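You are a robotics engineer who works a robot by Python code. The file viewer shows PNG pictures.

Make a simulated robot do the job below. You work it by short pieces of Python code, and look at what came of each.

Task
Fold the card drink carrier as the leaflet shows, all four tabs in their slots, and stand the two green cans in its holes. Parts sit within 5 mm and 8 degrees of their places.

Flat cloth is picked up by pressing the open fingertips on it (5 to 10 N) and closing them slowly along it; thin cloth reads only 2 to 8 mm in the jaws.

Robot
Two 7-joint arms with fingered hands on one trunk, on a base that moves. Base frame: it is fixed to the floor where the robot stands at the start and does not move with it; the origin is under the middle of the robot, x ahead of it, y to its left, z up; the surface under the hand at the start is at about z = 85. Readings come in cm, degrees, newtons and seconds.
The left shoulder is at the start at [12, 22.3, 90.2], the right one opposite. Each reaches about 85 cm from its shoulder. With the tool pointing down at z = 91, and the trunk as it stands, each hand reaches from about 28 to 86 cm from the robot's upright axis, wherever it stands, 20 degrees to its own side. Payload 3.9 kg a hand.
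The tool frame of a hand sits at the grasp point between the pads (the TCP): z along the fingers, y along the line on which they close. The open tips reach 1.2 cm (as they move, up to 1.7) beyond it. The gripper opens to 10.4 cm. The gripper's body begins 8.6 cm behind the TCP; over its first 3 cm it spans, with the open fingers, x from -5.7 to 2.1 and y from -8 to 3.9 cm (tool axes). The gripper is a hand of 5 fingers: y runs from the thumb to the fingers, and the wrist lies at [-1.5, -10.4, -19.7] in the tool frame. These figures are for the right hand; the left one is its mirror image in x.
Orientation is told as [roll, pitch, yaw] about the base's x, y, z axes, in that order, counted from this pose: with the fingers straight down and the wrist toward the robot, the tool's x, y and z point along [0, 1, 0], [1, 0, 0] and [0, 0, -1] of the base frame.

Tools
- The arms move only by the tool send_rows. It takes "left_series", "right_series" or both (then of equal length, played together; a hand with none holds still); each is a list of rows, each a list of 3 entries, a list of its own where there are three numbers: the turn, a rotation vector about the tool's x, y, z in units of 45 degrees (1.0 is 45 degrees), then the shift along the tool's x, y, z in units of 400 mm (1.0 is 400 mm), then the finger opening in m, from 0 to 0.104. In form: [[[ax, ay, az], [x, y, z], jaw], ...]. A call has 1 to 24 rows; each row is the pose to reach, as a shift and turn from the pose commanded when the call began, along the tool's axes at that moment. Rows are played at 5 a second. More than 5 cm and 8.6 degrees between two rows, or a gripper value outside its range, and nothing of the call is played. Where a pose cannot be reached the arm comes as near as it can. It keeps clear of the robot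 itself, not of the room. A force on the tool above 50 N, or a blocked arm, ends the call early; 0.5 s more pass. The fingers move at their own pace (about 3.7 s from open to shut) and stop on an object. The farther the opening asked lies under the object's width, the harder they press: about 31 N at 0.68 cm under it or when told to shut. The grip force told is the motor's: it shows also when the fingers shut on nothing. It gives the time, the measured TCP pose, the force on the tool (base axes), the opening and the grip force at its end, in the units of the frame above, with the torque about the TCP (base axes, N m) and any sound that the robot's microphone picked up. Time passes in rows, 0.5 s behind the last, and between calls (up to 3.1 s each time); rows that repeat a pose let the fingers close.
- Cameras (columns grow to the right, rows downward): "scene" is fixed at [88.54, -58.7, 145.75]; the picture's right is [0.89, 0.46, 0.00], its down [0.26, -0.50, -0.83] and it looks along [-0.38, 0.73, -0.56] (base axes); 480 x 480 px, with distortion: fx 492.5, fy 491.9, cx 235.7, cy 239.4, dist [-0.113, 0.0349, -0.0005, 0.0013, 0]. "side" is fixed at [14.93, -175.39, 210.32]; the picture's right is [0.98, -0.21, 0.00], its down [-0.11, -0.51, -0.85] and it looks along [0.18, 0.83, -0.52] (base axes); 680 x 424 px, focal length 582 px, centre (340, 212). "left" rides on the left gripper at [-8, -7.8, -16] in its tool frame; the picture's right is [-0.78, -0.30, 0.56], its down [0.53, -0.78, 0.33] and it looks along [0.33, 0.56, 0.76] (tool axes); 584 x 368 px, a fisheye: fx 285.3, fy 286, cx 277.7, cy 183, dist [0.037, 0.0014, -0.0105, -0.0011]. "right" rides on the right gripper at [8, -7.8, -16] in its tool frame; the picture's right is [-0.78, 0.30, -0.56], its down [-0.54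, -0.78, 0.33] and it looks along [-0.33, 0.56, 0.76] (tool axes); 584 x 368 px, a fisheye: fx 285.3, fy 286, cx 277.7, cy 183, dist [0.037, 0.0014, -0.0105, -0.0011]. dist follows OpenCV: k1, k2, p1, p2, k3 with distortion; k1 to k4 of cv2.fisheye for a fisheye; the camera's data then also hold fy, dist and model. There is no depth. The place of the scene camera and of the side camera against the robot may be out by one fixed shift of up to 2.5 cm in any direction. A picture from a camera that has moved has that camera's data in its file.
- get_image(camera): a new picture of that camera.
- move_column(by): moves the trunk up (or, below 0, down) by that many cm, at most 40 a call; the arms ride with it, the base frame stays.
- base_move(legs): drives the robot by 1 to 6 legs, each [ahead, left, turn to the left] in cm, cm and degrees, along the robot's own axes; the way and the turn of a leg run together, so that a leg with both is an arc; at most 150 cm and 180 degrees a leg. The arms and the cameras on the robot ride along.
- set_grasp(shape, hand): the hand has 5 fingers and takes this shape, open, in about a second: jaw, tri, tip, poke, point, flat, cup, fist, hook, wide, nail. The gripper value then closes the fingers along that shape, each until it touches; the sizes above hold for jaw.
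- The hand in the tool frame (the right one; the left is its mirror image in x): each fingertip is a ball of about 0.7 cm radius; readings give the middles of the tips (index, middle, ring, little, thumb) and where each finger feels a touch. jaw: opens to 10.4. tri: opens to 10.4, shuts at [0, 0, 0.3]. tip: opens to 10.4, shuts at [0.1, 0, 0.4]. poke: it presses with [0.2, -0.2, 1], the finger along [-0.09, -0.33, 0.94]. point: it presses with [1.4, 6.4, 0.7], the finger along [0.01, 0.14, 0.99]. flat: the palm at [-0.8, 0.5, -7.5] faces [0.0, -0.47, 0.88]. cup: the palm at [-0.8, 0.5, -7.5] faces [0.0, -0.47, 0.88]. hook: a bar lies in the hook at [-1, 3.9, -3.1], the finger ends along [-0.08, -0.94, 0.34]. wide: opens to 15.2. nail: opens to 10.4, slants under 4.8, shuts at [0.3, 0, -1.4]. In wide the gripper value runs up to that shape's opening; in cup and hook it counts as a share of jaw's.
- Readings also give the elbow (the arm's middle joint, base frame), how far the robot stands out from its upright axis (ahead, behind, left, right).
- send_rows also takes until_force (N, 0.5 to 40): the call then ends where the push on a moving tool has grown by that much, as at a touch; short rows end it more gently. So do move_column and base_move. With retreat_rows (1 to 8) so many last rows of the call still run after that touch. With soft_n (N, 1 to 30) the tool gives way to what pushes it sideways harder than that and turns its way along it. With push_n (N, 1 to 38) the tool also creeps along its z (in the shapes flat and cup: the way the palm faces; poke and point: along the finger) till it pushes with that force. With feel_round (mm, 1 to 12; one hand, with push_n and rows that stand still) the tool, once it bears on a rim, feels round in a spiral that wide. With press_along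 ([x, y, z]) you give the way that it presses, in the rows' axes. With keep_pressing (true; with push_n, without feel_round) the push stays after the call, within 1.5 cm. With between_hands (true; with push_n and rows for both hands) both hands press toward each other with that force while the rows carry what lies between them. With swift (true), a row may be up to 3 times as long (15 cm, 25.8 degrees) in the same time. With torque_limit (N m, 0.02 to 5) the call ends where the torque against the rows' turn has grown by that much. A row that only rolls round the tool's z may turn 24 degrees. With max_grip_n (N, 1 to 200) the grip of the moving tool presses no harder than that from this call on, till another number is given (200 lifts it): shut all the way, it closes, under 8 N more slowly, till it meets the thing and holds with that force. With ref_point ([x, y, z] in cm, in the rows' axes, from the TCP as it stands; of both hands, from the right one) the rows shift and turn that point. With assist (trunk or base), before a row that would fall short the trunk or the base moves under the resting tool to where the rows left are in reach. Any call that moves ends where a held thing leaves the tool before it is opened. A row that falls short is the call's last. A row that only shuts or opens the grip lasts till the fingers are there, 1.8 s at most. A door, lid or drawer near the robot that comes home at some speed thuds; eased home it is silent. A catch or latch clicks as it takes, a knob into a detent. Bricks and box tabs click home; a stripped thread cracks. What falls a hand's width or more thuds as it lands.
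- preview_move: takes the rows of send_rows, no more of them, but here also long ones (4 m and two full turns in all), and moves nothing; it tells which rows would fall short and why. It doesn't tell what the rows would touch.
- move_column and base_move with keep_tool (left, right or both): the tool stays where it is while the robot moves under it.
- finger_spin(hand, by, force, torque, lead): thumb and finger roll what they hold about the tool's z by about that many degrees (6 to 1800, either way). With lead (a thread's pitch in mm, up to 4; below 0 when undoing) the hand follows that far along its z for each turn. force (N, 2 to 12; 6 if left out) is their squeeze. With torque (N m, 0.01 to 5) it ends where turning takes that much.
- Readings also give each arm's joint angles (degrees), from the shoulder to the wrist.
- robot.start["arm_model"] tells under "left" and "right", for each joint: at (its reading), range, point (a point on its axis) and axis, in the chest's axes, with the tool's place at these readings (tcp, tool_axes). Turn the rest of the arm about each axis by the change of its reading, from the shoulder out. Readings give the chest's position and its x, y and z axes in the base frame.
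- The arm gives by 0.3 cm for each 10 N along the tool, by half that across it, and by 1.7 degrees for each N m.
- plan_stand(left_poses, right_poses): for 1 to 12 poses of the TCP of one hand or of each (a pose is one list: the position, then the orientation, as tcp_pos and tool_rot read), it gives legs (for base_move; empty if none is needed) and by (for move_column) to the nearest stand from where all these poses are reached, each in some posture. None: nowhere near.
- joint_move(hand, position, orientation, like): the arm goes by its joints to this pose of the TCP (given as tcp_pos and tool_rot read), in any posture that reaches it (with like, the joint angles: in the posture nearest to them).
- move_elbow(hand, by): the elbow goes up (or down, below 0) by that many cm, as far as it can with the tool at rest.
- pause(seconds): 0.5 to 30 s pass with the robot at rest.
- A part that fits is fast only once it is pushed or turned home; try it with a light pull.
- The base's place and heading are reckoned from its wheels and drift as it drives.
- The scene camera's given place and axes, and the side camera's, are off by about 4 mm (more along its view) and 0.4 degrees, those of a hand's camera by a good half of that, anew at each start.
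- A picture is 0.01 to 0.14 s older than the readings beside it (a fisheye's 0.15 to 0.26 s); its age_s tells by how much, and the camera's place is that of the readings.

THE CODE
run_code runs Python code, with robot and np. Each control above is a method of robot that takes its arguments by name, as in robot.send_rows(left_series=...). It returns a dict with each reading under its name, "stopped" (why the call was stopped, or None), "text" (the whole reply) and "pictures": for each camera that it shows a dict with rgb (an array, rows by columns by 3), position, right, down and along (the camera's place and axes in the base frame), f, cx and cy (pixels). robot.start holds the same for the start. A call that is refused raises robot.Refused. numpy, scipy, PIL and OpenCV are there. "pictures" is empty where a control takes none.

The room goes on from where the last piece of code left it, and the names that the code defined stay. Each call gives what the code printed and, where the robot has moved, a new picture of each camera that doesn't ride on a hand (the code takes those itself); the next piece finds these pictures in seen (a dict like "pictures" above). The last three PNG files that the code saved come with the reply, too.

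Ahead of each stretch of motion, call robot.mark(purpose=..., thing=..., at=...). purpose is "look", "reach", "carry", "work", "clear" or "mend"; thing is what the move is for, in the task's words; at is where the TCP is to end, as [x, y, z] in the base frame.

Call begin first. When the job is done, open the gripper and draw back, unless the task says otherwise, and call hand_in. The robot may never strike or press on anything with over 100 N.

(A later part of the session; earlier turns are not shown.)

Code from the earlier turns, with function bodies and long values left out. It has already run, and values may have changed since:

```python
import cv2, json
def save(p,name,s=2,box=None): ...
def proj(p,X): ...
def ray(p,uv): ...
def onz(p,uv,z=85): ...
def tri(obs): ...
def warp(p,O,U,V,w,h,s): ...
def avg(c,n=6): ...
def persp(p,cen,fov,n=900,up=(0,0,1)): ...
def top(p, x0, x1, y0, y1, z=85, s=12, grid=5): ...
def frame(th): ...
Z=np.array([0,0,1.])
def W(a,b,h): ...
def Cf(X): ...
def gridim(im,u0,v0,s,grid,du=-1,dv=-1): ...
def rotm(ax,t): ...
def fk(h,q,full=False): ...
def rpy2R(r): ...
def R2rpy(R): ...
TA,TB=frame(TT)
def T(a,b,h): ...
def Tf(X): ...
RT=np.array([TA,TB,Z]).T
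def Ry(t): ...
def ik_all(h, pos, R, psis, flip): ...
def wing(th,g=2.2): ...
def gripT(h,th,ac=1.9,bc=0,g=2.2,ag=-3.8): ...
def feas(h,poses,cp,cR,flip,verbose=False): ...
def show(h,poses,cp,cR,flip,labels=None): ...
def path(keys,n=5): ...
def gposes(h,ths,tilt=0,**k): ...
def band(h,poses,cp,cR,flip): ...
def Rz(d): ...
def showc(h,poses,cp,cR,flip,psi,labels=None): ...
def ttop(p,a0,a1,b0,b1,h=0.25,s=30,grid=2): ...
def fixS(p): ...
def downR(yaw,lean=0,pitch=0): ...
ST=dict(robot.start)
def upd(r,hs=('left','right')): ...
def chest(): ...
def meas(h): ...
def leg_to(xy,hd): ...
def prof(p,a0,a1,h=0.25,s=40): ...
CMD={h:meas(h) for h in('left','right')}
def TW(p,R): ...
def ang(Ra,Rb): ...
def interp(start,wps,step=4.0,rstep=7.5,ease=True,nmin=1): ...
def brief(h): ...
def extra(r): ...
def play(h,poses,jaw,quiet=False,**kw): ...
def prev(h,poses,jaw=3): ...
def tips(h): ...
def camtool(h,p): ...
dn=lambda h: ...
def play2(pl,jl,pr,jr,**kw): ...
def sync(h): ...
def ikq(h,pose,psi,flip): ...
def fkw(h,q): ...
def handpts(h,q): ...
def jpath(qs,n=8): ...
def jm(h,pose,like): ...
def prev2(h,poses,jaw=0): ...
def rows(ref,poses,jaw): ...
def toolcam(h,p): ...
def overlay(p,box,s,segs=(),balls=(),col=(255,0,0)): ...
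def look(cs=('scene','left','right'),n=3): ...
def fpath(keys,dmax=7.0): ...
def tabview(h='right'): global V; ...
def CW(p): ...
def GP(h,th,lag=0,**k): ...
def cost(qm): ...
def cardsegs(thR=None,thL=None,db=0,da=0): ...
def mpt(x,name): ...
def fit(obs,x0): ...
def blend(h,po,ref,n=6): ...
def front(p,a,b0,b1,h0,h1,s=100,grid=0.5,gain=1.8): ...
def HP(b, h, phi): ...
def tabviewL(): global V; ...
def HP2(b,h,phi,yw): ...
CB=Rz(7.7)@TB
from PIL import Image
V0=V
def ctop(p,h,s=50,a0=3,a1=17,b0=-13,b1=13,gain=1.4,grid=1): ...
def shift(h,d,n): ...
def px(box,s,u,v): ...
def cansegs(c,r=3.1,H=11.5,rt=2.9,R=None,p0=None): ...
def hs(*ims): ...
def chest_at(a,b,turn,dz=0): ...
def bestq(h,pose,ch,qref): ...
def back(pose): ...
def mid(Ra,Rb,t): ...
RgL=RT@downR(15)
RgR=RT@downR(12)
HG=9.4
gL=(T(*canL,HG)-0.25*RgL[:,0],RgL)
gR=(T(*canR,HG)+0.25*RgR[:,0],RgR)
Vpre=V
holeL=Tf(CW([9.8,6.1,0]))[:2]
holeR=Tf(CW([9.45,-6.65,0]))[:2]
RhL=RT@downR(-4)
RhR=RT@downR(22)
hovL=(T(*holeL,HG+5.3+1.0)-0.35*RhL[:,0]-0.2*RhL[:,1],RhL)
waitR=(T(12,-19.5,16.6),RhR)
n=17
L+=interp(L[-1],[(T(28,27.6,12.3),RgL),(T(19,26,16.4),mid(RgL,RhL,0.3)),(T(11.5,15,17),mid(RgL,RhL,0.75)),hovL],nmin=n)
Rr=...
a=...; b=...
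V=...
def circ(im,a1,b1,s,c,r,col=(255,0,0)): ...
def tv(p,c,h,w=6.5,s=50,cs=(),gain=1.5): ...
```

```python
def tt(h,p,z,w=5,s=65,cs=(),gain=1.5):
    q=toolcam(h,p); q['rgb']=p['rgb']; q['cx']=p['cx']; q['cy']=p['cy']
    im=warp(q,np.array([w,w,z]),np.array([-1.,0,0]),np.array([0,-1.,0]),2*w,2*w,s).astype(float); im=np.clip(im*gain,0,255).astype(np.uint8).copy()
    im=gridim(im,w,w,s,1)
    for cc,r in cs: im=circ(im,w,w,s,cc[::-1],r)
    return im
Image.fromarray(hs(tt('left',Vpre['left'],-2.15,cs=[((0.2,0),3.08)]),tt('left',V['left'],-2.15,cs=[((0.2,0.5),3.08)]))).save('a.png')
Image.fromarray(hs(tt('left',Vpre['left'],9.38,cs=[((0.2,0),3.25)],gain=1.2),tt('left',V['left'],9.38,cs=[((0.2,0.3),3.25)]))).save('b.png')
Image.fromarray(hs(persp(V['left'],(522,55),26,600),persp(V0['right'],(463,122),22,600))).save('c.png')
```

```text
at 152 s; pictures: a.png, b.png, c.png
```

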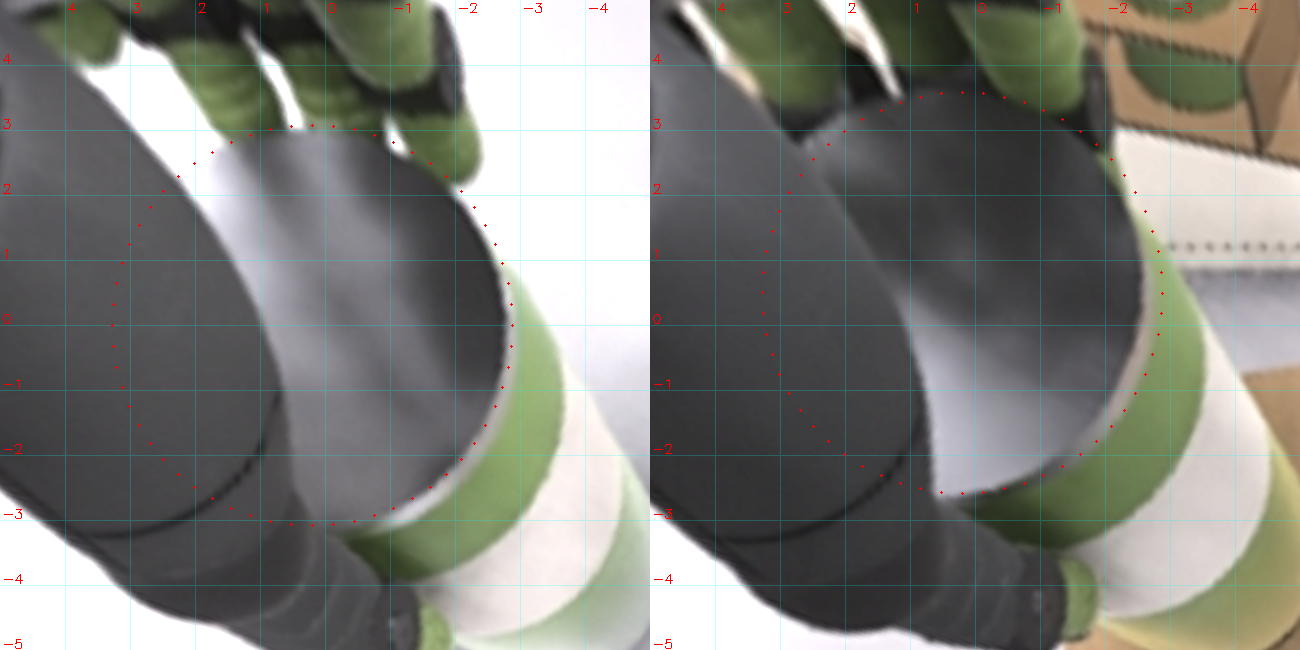

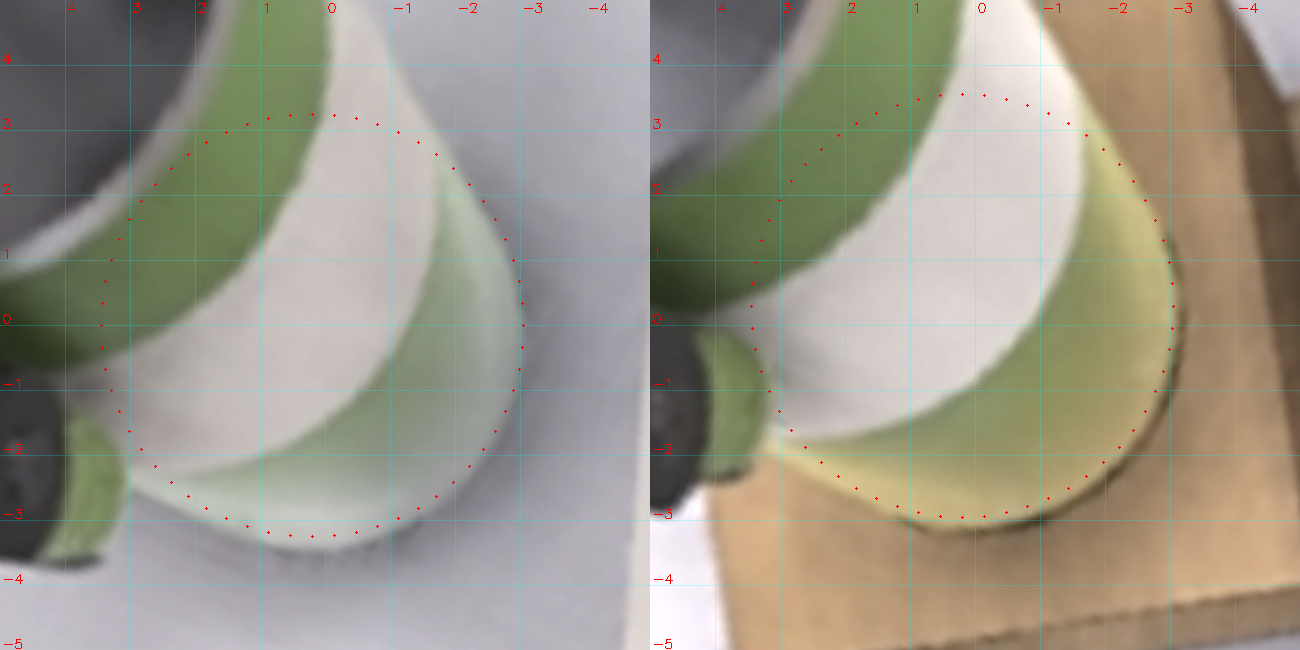

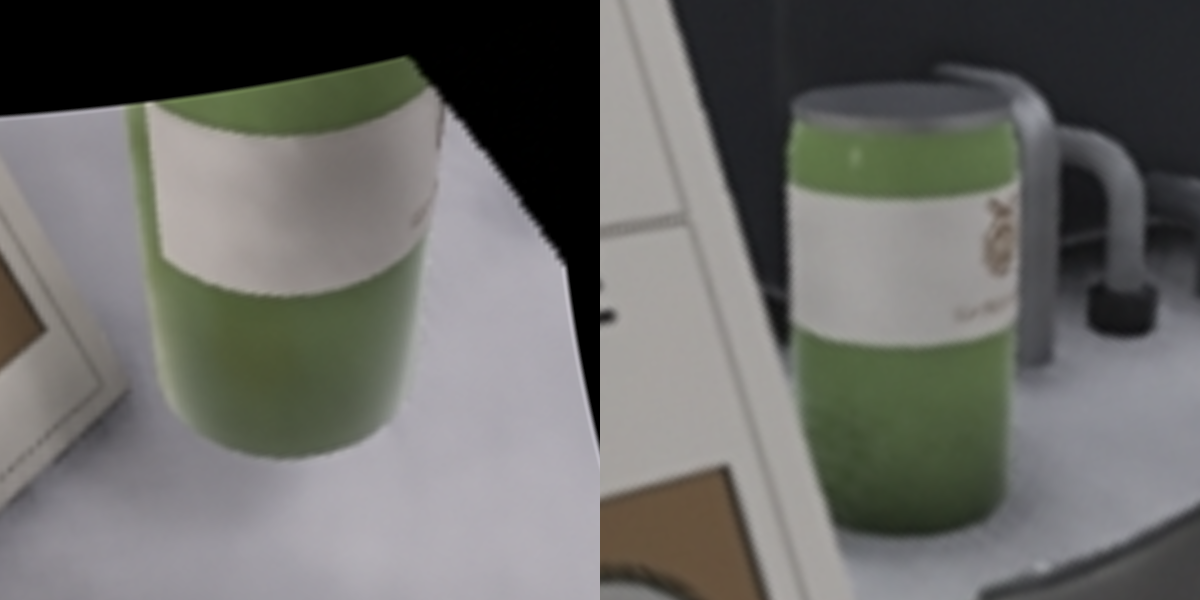

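```python
p,R=CMD['left']
dz=np.array([0.3,0.7,1.1,1.5,2,2.5,3,3.5,4,4.5,5,5.4,5.7,5.95,6.15])
L=[(p+0.12*TA*min(1,d/0.7)-d*Z-0.3*CB*np.clip((d-2)/2.5,0,1),R) for d in dz]
robot.mark(purpose='carry',thing='left green can',at=L[-1][0].tolist())
r=play('left',L,5.0,until_force=3.5)
V=look(n=4); save(V['left'],'l.png',3,(200,100,540,340)); save(V['right'],'r.png',4,(0,0,220,250))
```

```text
STOPPED stopped in row 5 (left hand): the force on the tool changed by as much as was asked; the commanded pose now lies on the row's line, as far along as the tool got
  > left_touch: [[-0.51, 3.21, 0.41], [1.1, 3.15, 0.46], [2.24, 2.59, -0.02], -, [0.15, -3.0, 0.33]]
  > right_touch: [[0.6, 3.36, 0.47], [-0.93, 3.1, 0.43], -, -, [0.02, -3.01, 0.32]]
  > left joints allow a turn about the tool's z of: [210.0, -120.0]
  > stopped in row 5 (left hand): the force on the tool changed by as much as was asked; the commanded pose now lies on the row's line, as far along as the tool got
left T [ 8.84  5.72 14.65] err [0. 0. 0.] 0.0deg F [-0.84  0.57 -2.5 ] M [-0.06  0.01  0.  ] open 5.39 15.8 q [ 52  13 -59 107  26 -95  50]
at 154 s; pictures: scene, side, l.png, r.png
```

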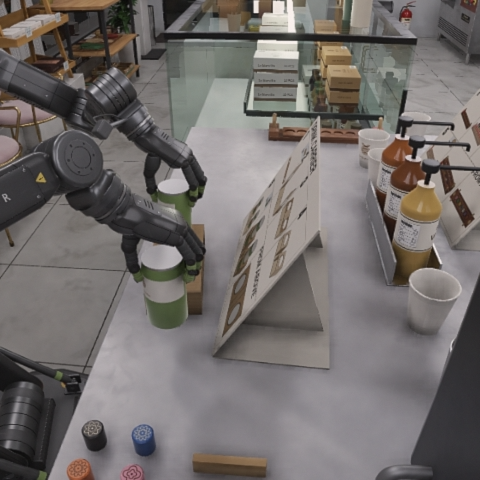

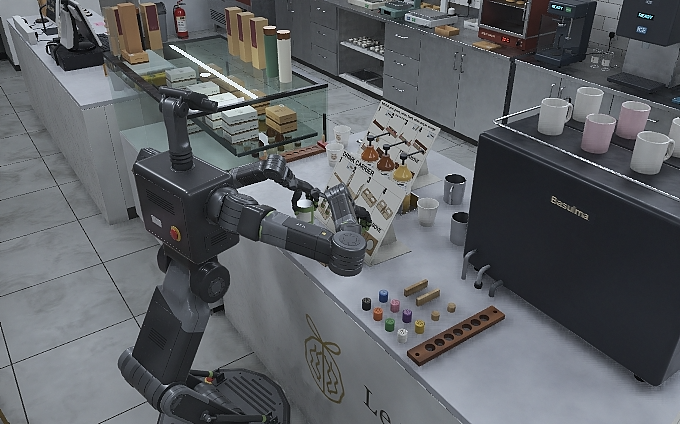

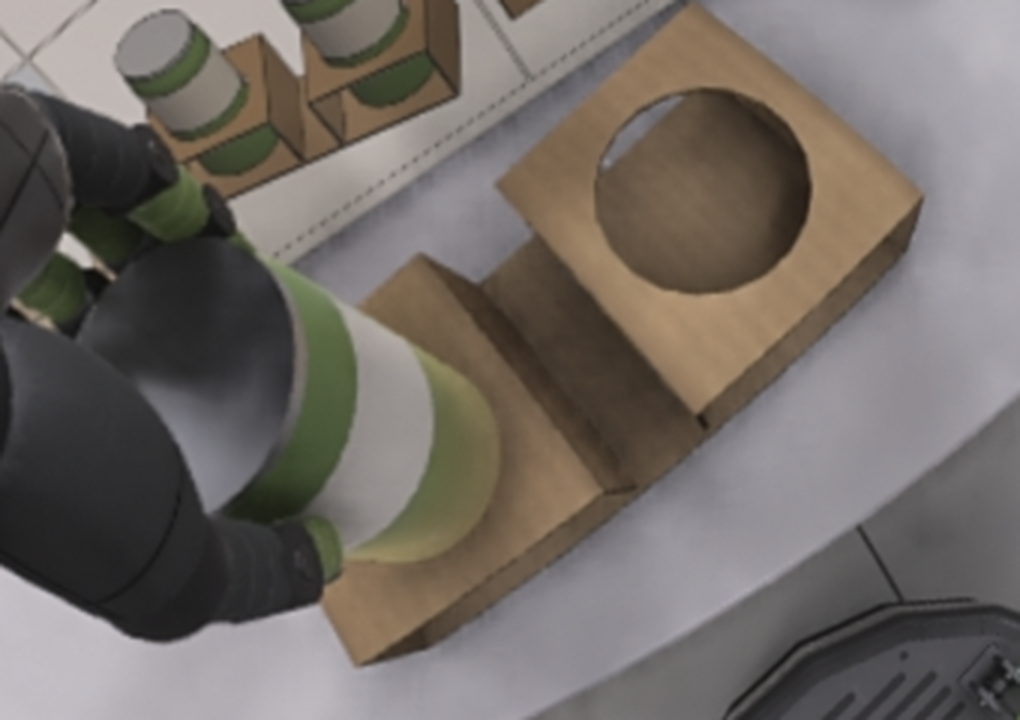

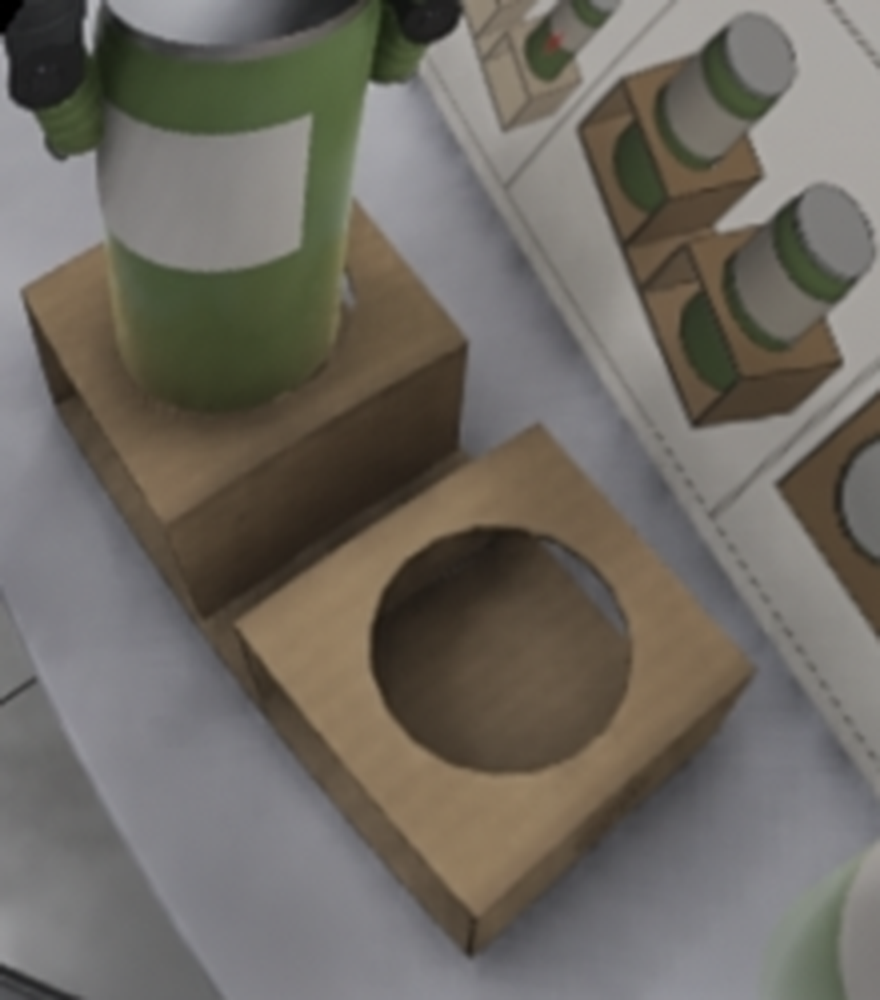

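```python
sync('left')
V=look(n=8)
Image.fromarray(hs(tv(V['left'],holeL,5.3,7,cs=[((9.08,5.78),3.38)]),tv(V['right'],holeL,5.3,7,cs=[((9.03,5.98),3.38)]))).save('a.png')
Image.fromarray(hs(tt('left',V['left'],-2.15,cs=[((0.5,0.52),3.08)]),tt('left',V['left'],9.38,cs=[((0.15,0.17),3.25)]))).save('b.png')
Image.fromarray(hs(np.clip(persp(V['right'],(58,82),20,700)*1.6,0,255).astype(np.uint8),np.clip(persp(V['left'],(345,258),22,700)*1.5,0,255).astype(np.uint8))).save('c.png')
```

```text
sync left [ 8.87  5.68 14.43] d [ 0.03 -0.05 -0.22] 0.32
at 154 s; pictures: scene, side, a.png, b.png, c.png
```

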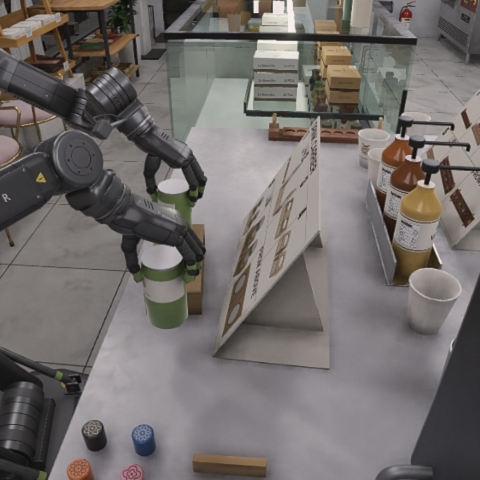

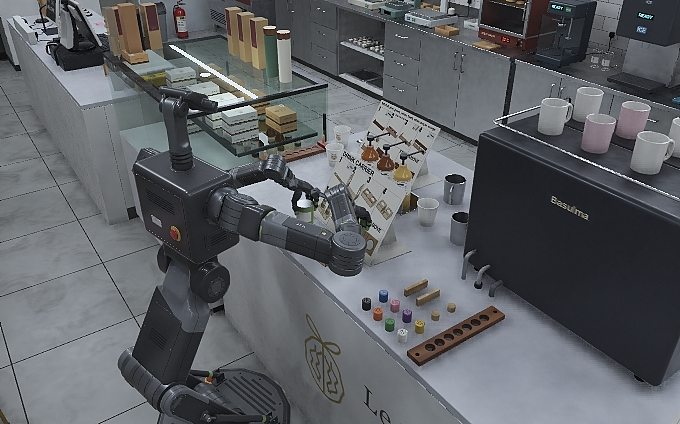

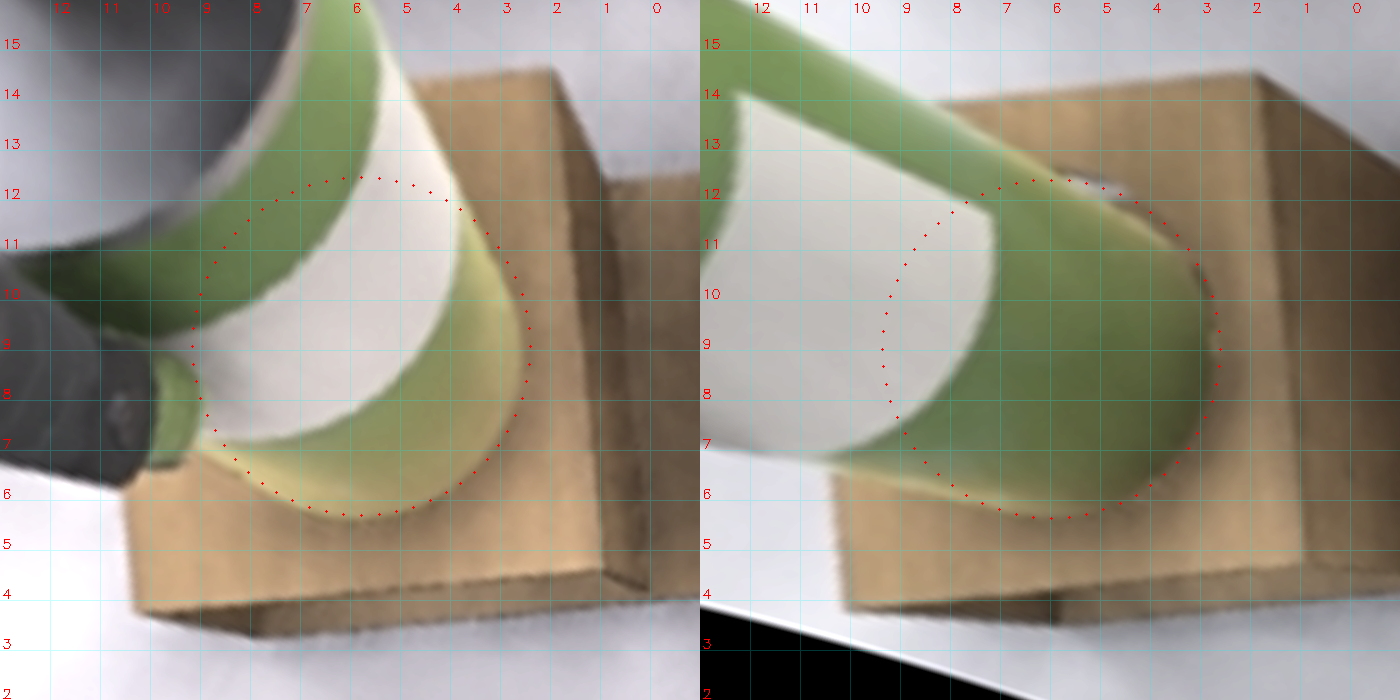

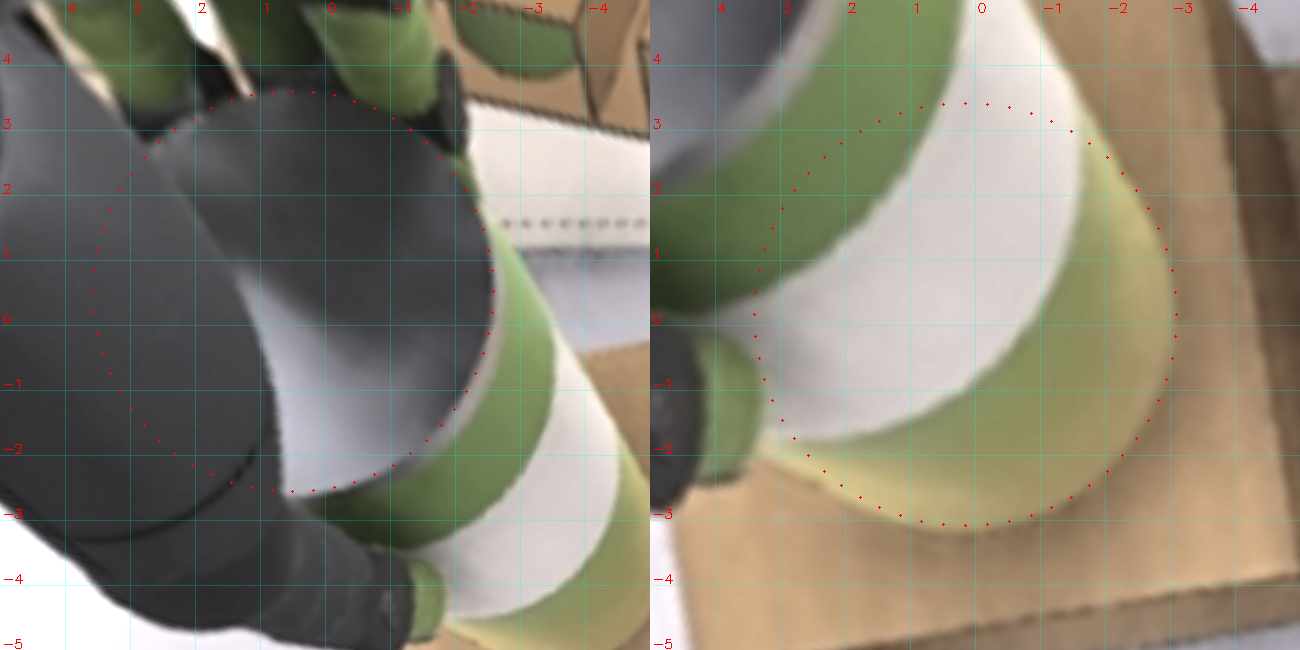

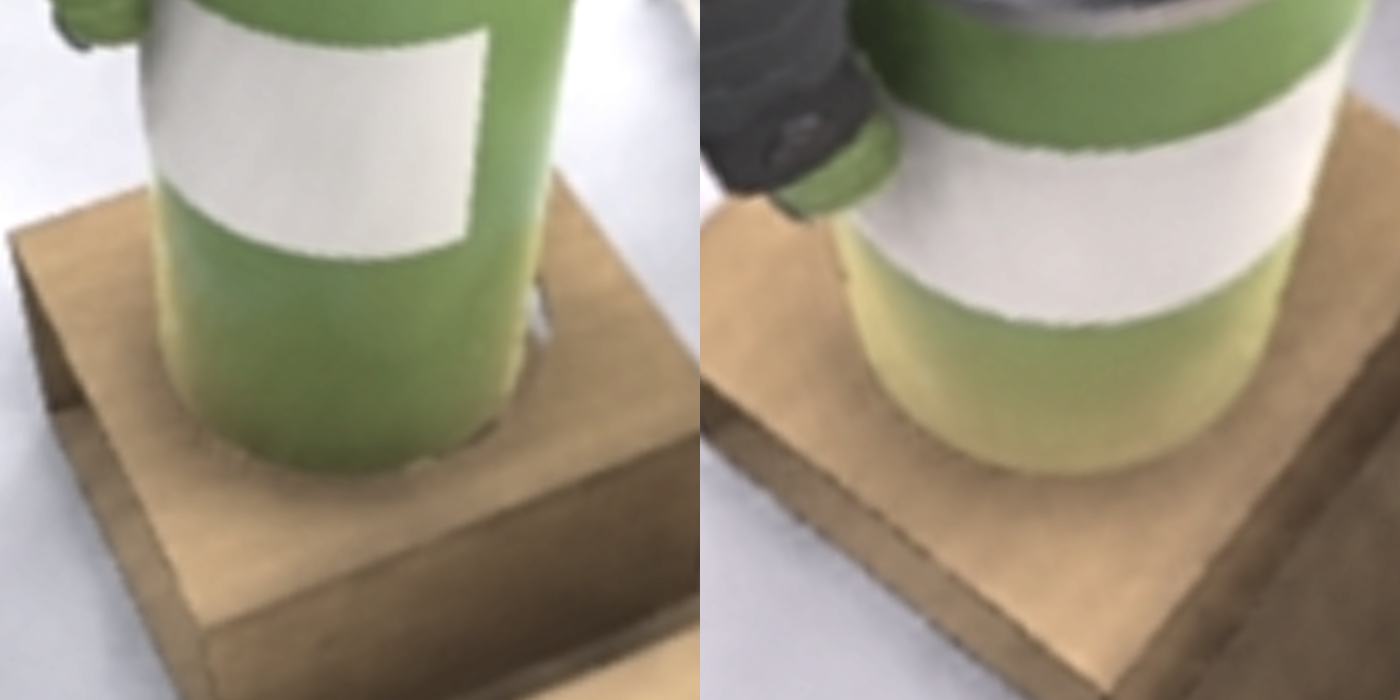

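```python
p,R=CMD['left']
d0=0.3*TA+0.1*TB
L=[(p+0.4*Z+0.2*d0,R),(p+0.45*Z+d0,R),(p+0.2*Z+d0,R)]
dz=np.array([0.1,0.5,1,1.5,2,2.5,3,3.5,4,4.4,4.7,4.9])
L+=[(p+d0-d*Z-0.3*CB*np.clip((d-1)/2.5,0,1),R) for d in dz]
r=play('left',L,5.0,until_force=3.5)
V=look(n=4); save(V['left'],'l.png',3,(200,100,540,340)); save(V['right'],'r.png',4,(0,0,220,250))
Image.fromarray(hs(tv(V['left'],holeL,5.3,7,cs=[((9.19,6.08),3.38)]),tv(V['right'],holeL,5.3,7,cs=[((9.18,5.98),3.38)]))).save('a.png')
```

```text
> left_touch: [[-0.55, 3.18, 0.37], [1.05, 3.24, 0.41], [2.34, 2.46, -0.08], -, [0.03, -3.01, 0.38]]
  > right_touch: [[0.56, 3.26, 0.38], [-0.9, 3.07, 0.43], -, -, [0.01, -3.01, 0.29]]
  > left joints allow a turn about the tool's z of: [200.0, -50.0]
left T [9.22 5.55 9.75] err [0.01 0.08 0.22] 0.3deg F [-0.62 -0.18 -2.3 ] M [-0.03 -0.02  0.  ] open 5.36 17.8 q [ 48  14 -62 104  21 -88  50]
at 157 s; pictures: scene, side, l.png, r.png, a.png
```

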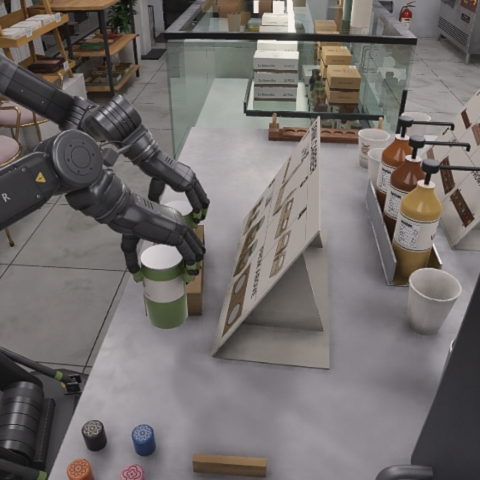

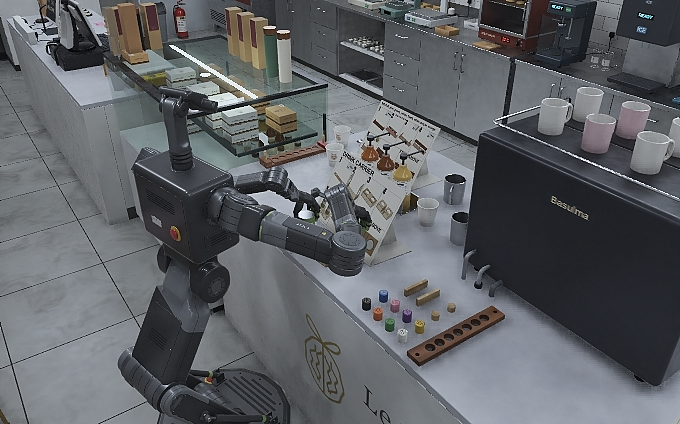

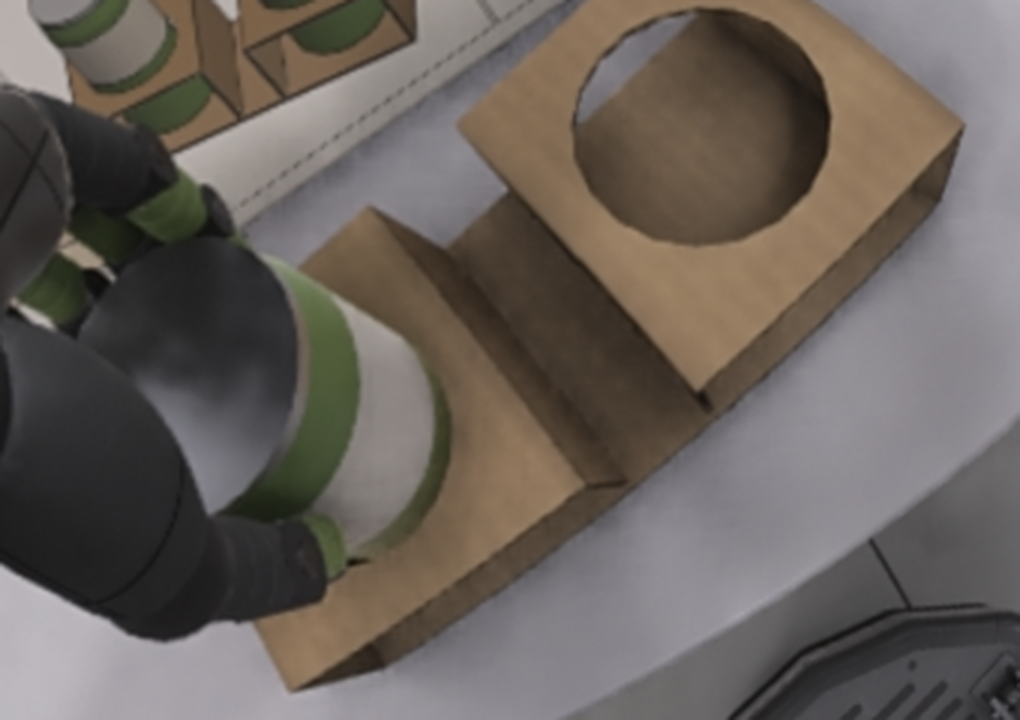

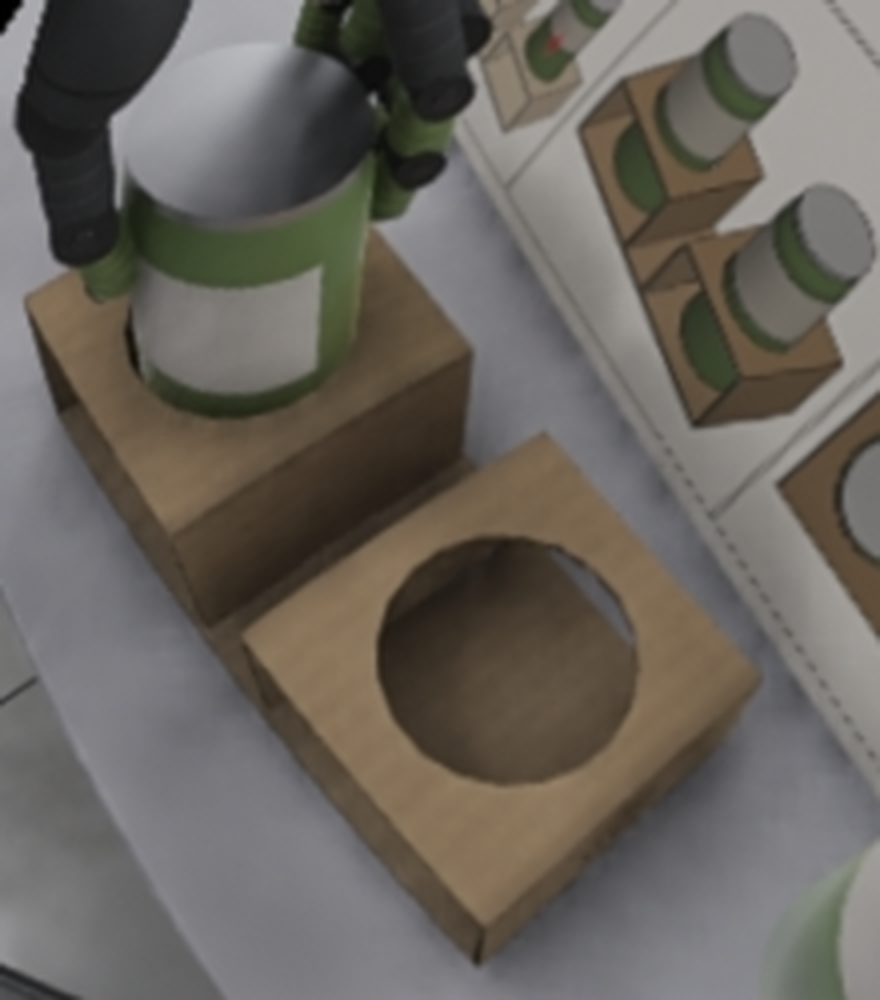

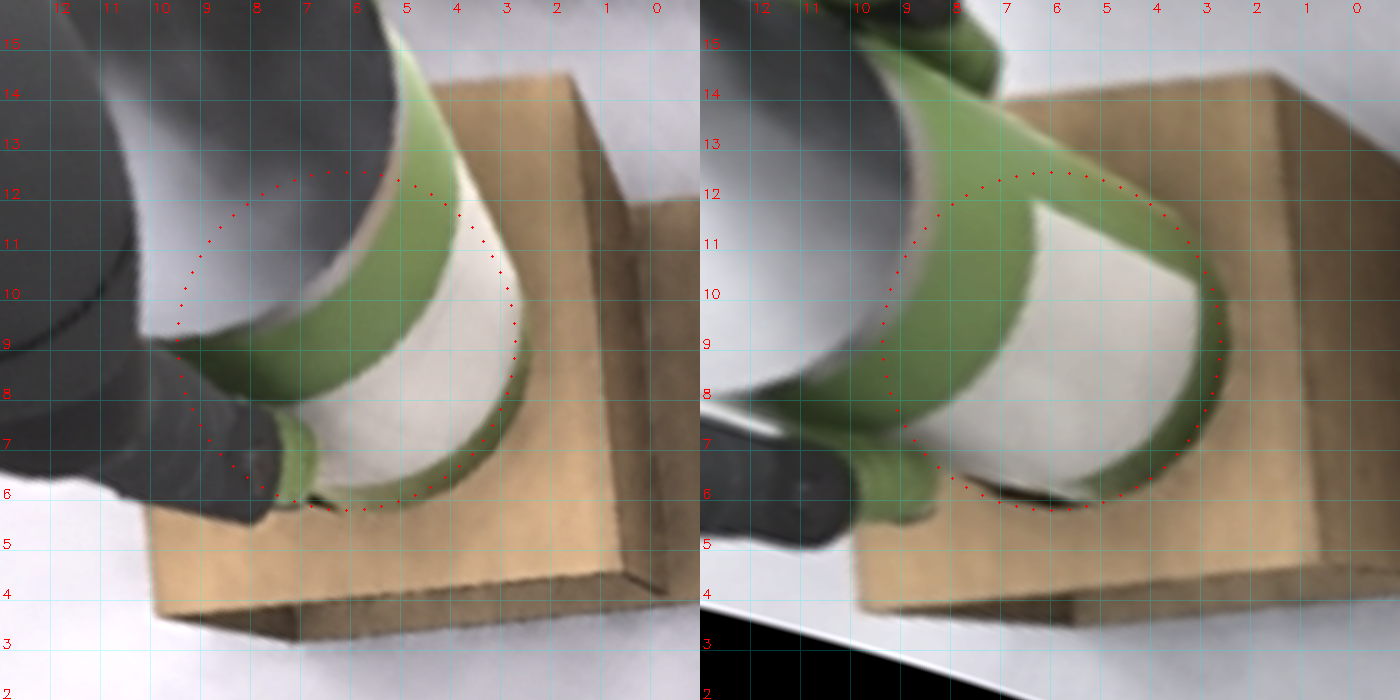

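```python
holeR=np.array([10.5,-6.8])
Image.fromarray(hs(tv(V['left'],holeR,5.3,7,cs=[(holeR,3.38)]),tv(V['right'],holeR,5.3,7,cs=[(holeR,3.38)]))).save('c.png')
Image.fromarray(hs(tt('right',Vpre['right'],-2.15,cs=[((-0.05,0),3.08)]),tt('right',V['right'],-2.15,cs=[((-0.05,0.5),3.08)]))).save('a.png')
Image.fromarray(hs(tt('right',Vpre['right'],9.38,cs=[((0,-0.2),3.25)],gain=1.3),tt('right',V['right'],9.38,cs=[((0,0.2),3.25)],gain=1.3))).save('b.png')
```

```text
at 157 s; pictures: c.png, a.png, b.png
```

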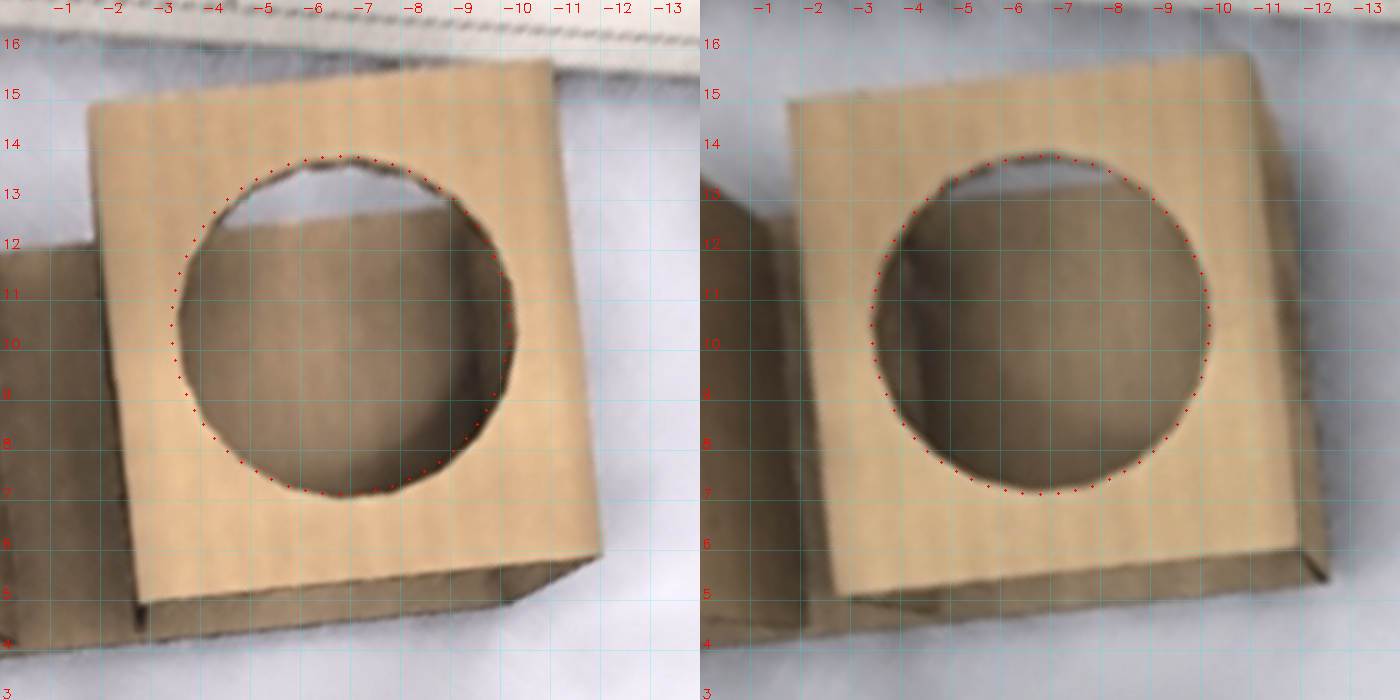

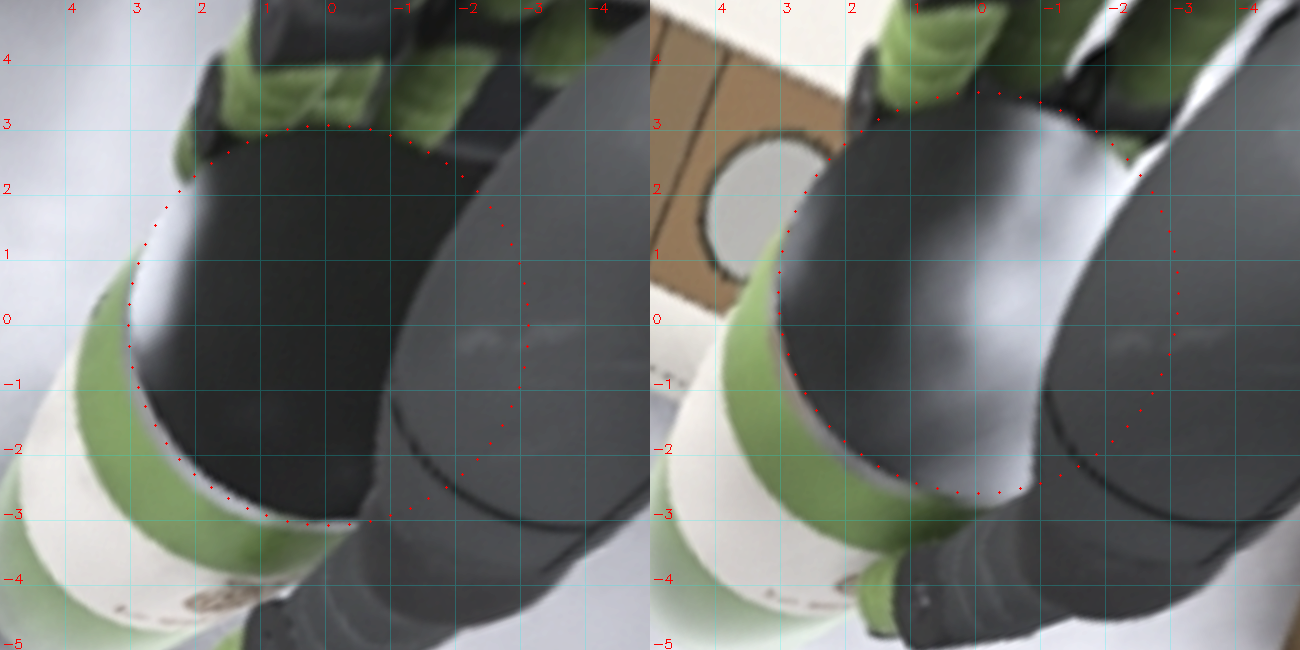

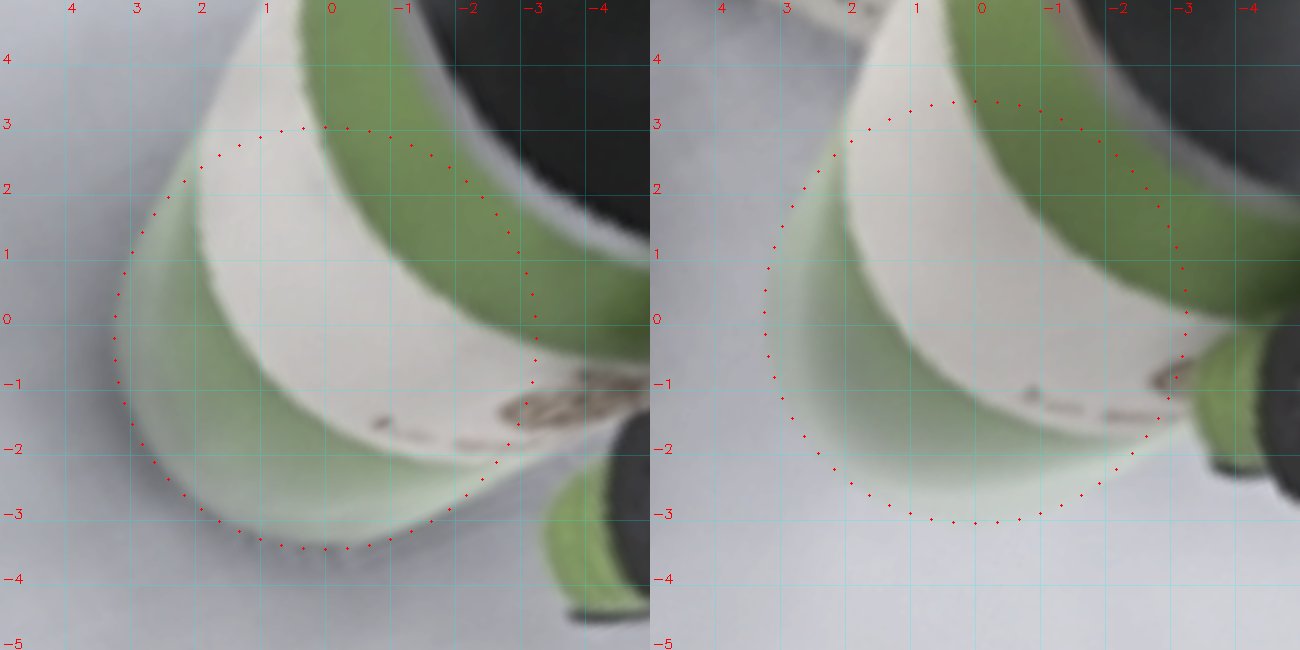

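```python
holeR=np.array([10.55,-6.82])
p,R=CMD['left']
awayL=(T(9.5,18,17.5),RT@downR(-20))
hovR=(T(*holeR,HG+5.3+0.7)-0.2*RhR[:,1]-0.0*RhR[:,0],RhR)
robot.mark(purpose='clear',thing='left green can',at=awayL[0].tolist())
r=play('left',[(p-0.08*Z,R)],5.0,quiet=True) if False else None
r=play('left',[(p,R)],8.6)
p,R=CMD['left']
n=12
L=interp(CMD['left'],[(p+4.3*Z+0.2*TA,R),(T(9.5,9.5,16.6),mid(R,awayL[1],0.35)),awayL],nmin=n)
pr0=CMD['right'][0]
s=np.linspace(0,1,n+2)[1:]; w=(3*s**2-2*s**3)**1.3
Rr=[(pr0+(hovR[0]-pr0)*np.array([x,x,x**3]),RhR) for x in w]; L=L+[L[-1]]
camL=np.array([-8,-7.8,-16]);camR=np.array([8,-7.8,-16])
print([round(float(np.linalg.norm(a[0]+a[1]@camL-b[0]-b[1]@camR)),1) for a,b in zip(L,Rr)])
if ST['left_opening']>7.8 and prev('left',L,8.6) and prev('right',Rr,5):
    robot.mark(purpose='carry',thing='right green can',at=T(*holeR,HG+0.3).tolist())
    r=play2(L,8.6,Rr,5.0)
    V=look(n=6); save(V['left'],'l.png',2)
    hb=Tf(meas('right')[0])[2]-9.37
    Image.fromarray(hs(tv(V['left'],holeR,5.3,7,cs=[(holeR,3.38)]),tv(V['left'],holeR,hb,7,cs=[(holeR,3.25)]))).save('a.png')
    Image.fromarray(hs(tv(V['right'],holeR,5.3,7,cs=[(holeR,3.38)]),tv(V['right'],holeR,hb,7,cs=[(holeR,3.25)]))).save('b.png')
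```

```text
> left_mean force: [-0.2, -0.3, -0.56]
  > right_mean force: [-0.08, -0.18, -3.65]
  > right_touch: [[0.62, 3.26, 0.39], [-0.87, 3.01, 0.41], -, -, [-0.04, -2.98, 0.36]]
  > left joints allow a turn about the tool's z of: [200.0, -50.0]
left T [9.26 5.57 9.73] err [0.05 0.09 0.2 ] 0.3deg F [0.75 0.23 0.5 ] M [ 0.01 -0.01  0.03] open 8.59 0.0 q [ 48  14 -62 104  21 -88  50]
[14.3, 13.5, 12.5, 11.8, 12.3, 13.2, 13.7, 14.2, 14.6, 15.1, 15.5, 16.0, 15.7]
every row is in reach
every row is in reach
  > right_touch: [[0.61, 3.29, 0.37], [-0.86, 3.1, 0.43], -, -, [-0.04, -2.98, 0.24]]
  > left joints allow a turn about the tool's z of: [180.0, -150.0]
  > right joints allow a turn about the tool's z of: [110.0, -220.0]
left T [ 9.47 17.72 17.34] err [-0.03 -0.28 -0.16] 0.5deg F [ 0.09 -0.04 -0.5 ] M [-0.01  0.01  0.  ] open 8.56 0.1 q [ 52  32 -47 109  48 -83  23]
right T [10.18 -6.9  15.5 ] err [-0.19 -0.    0.1 ] 0.2deg F [ 0.22  0.01 -3.6 ] M [0.01 0.03 0.01] open 5.38 17.7 q [ 66  50 -73 124  44 -79  62]
at 162 s; pictures: scene, side, l.png, a.png, b.png
```

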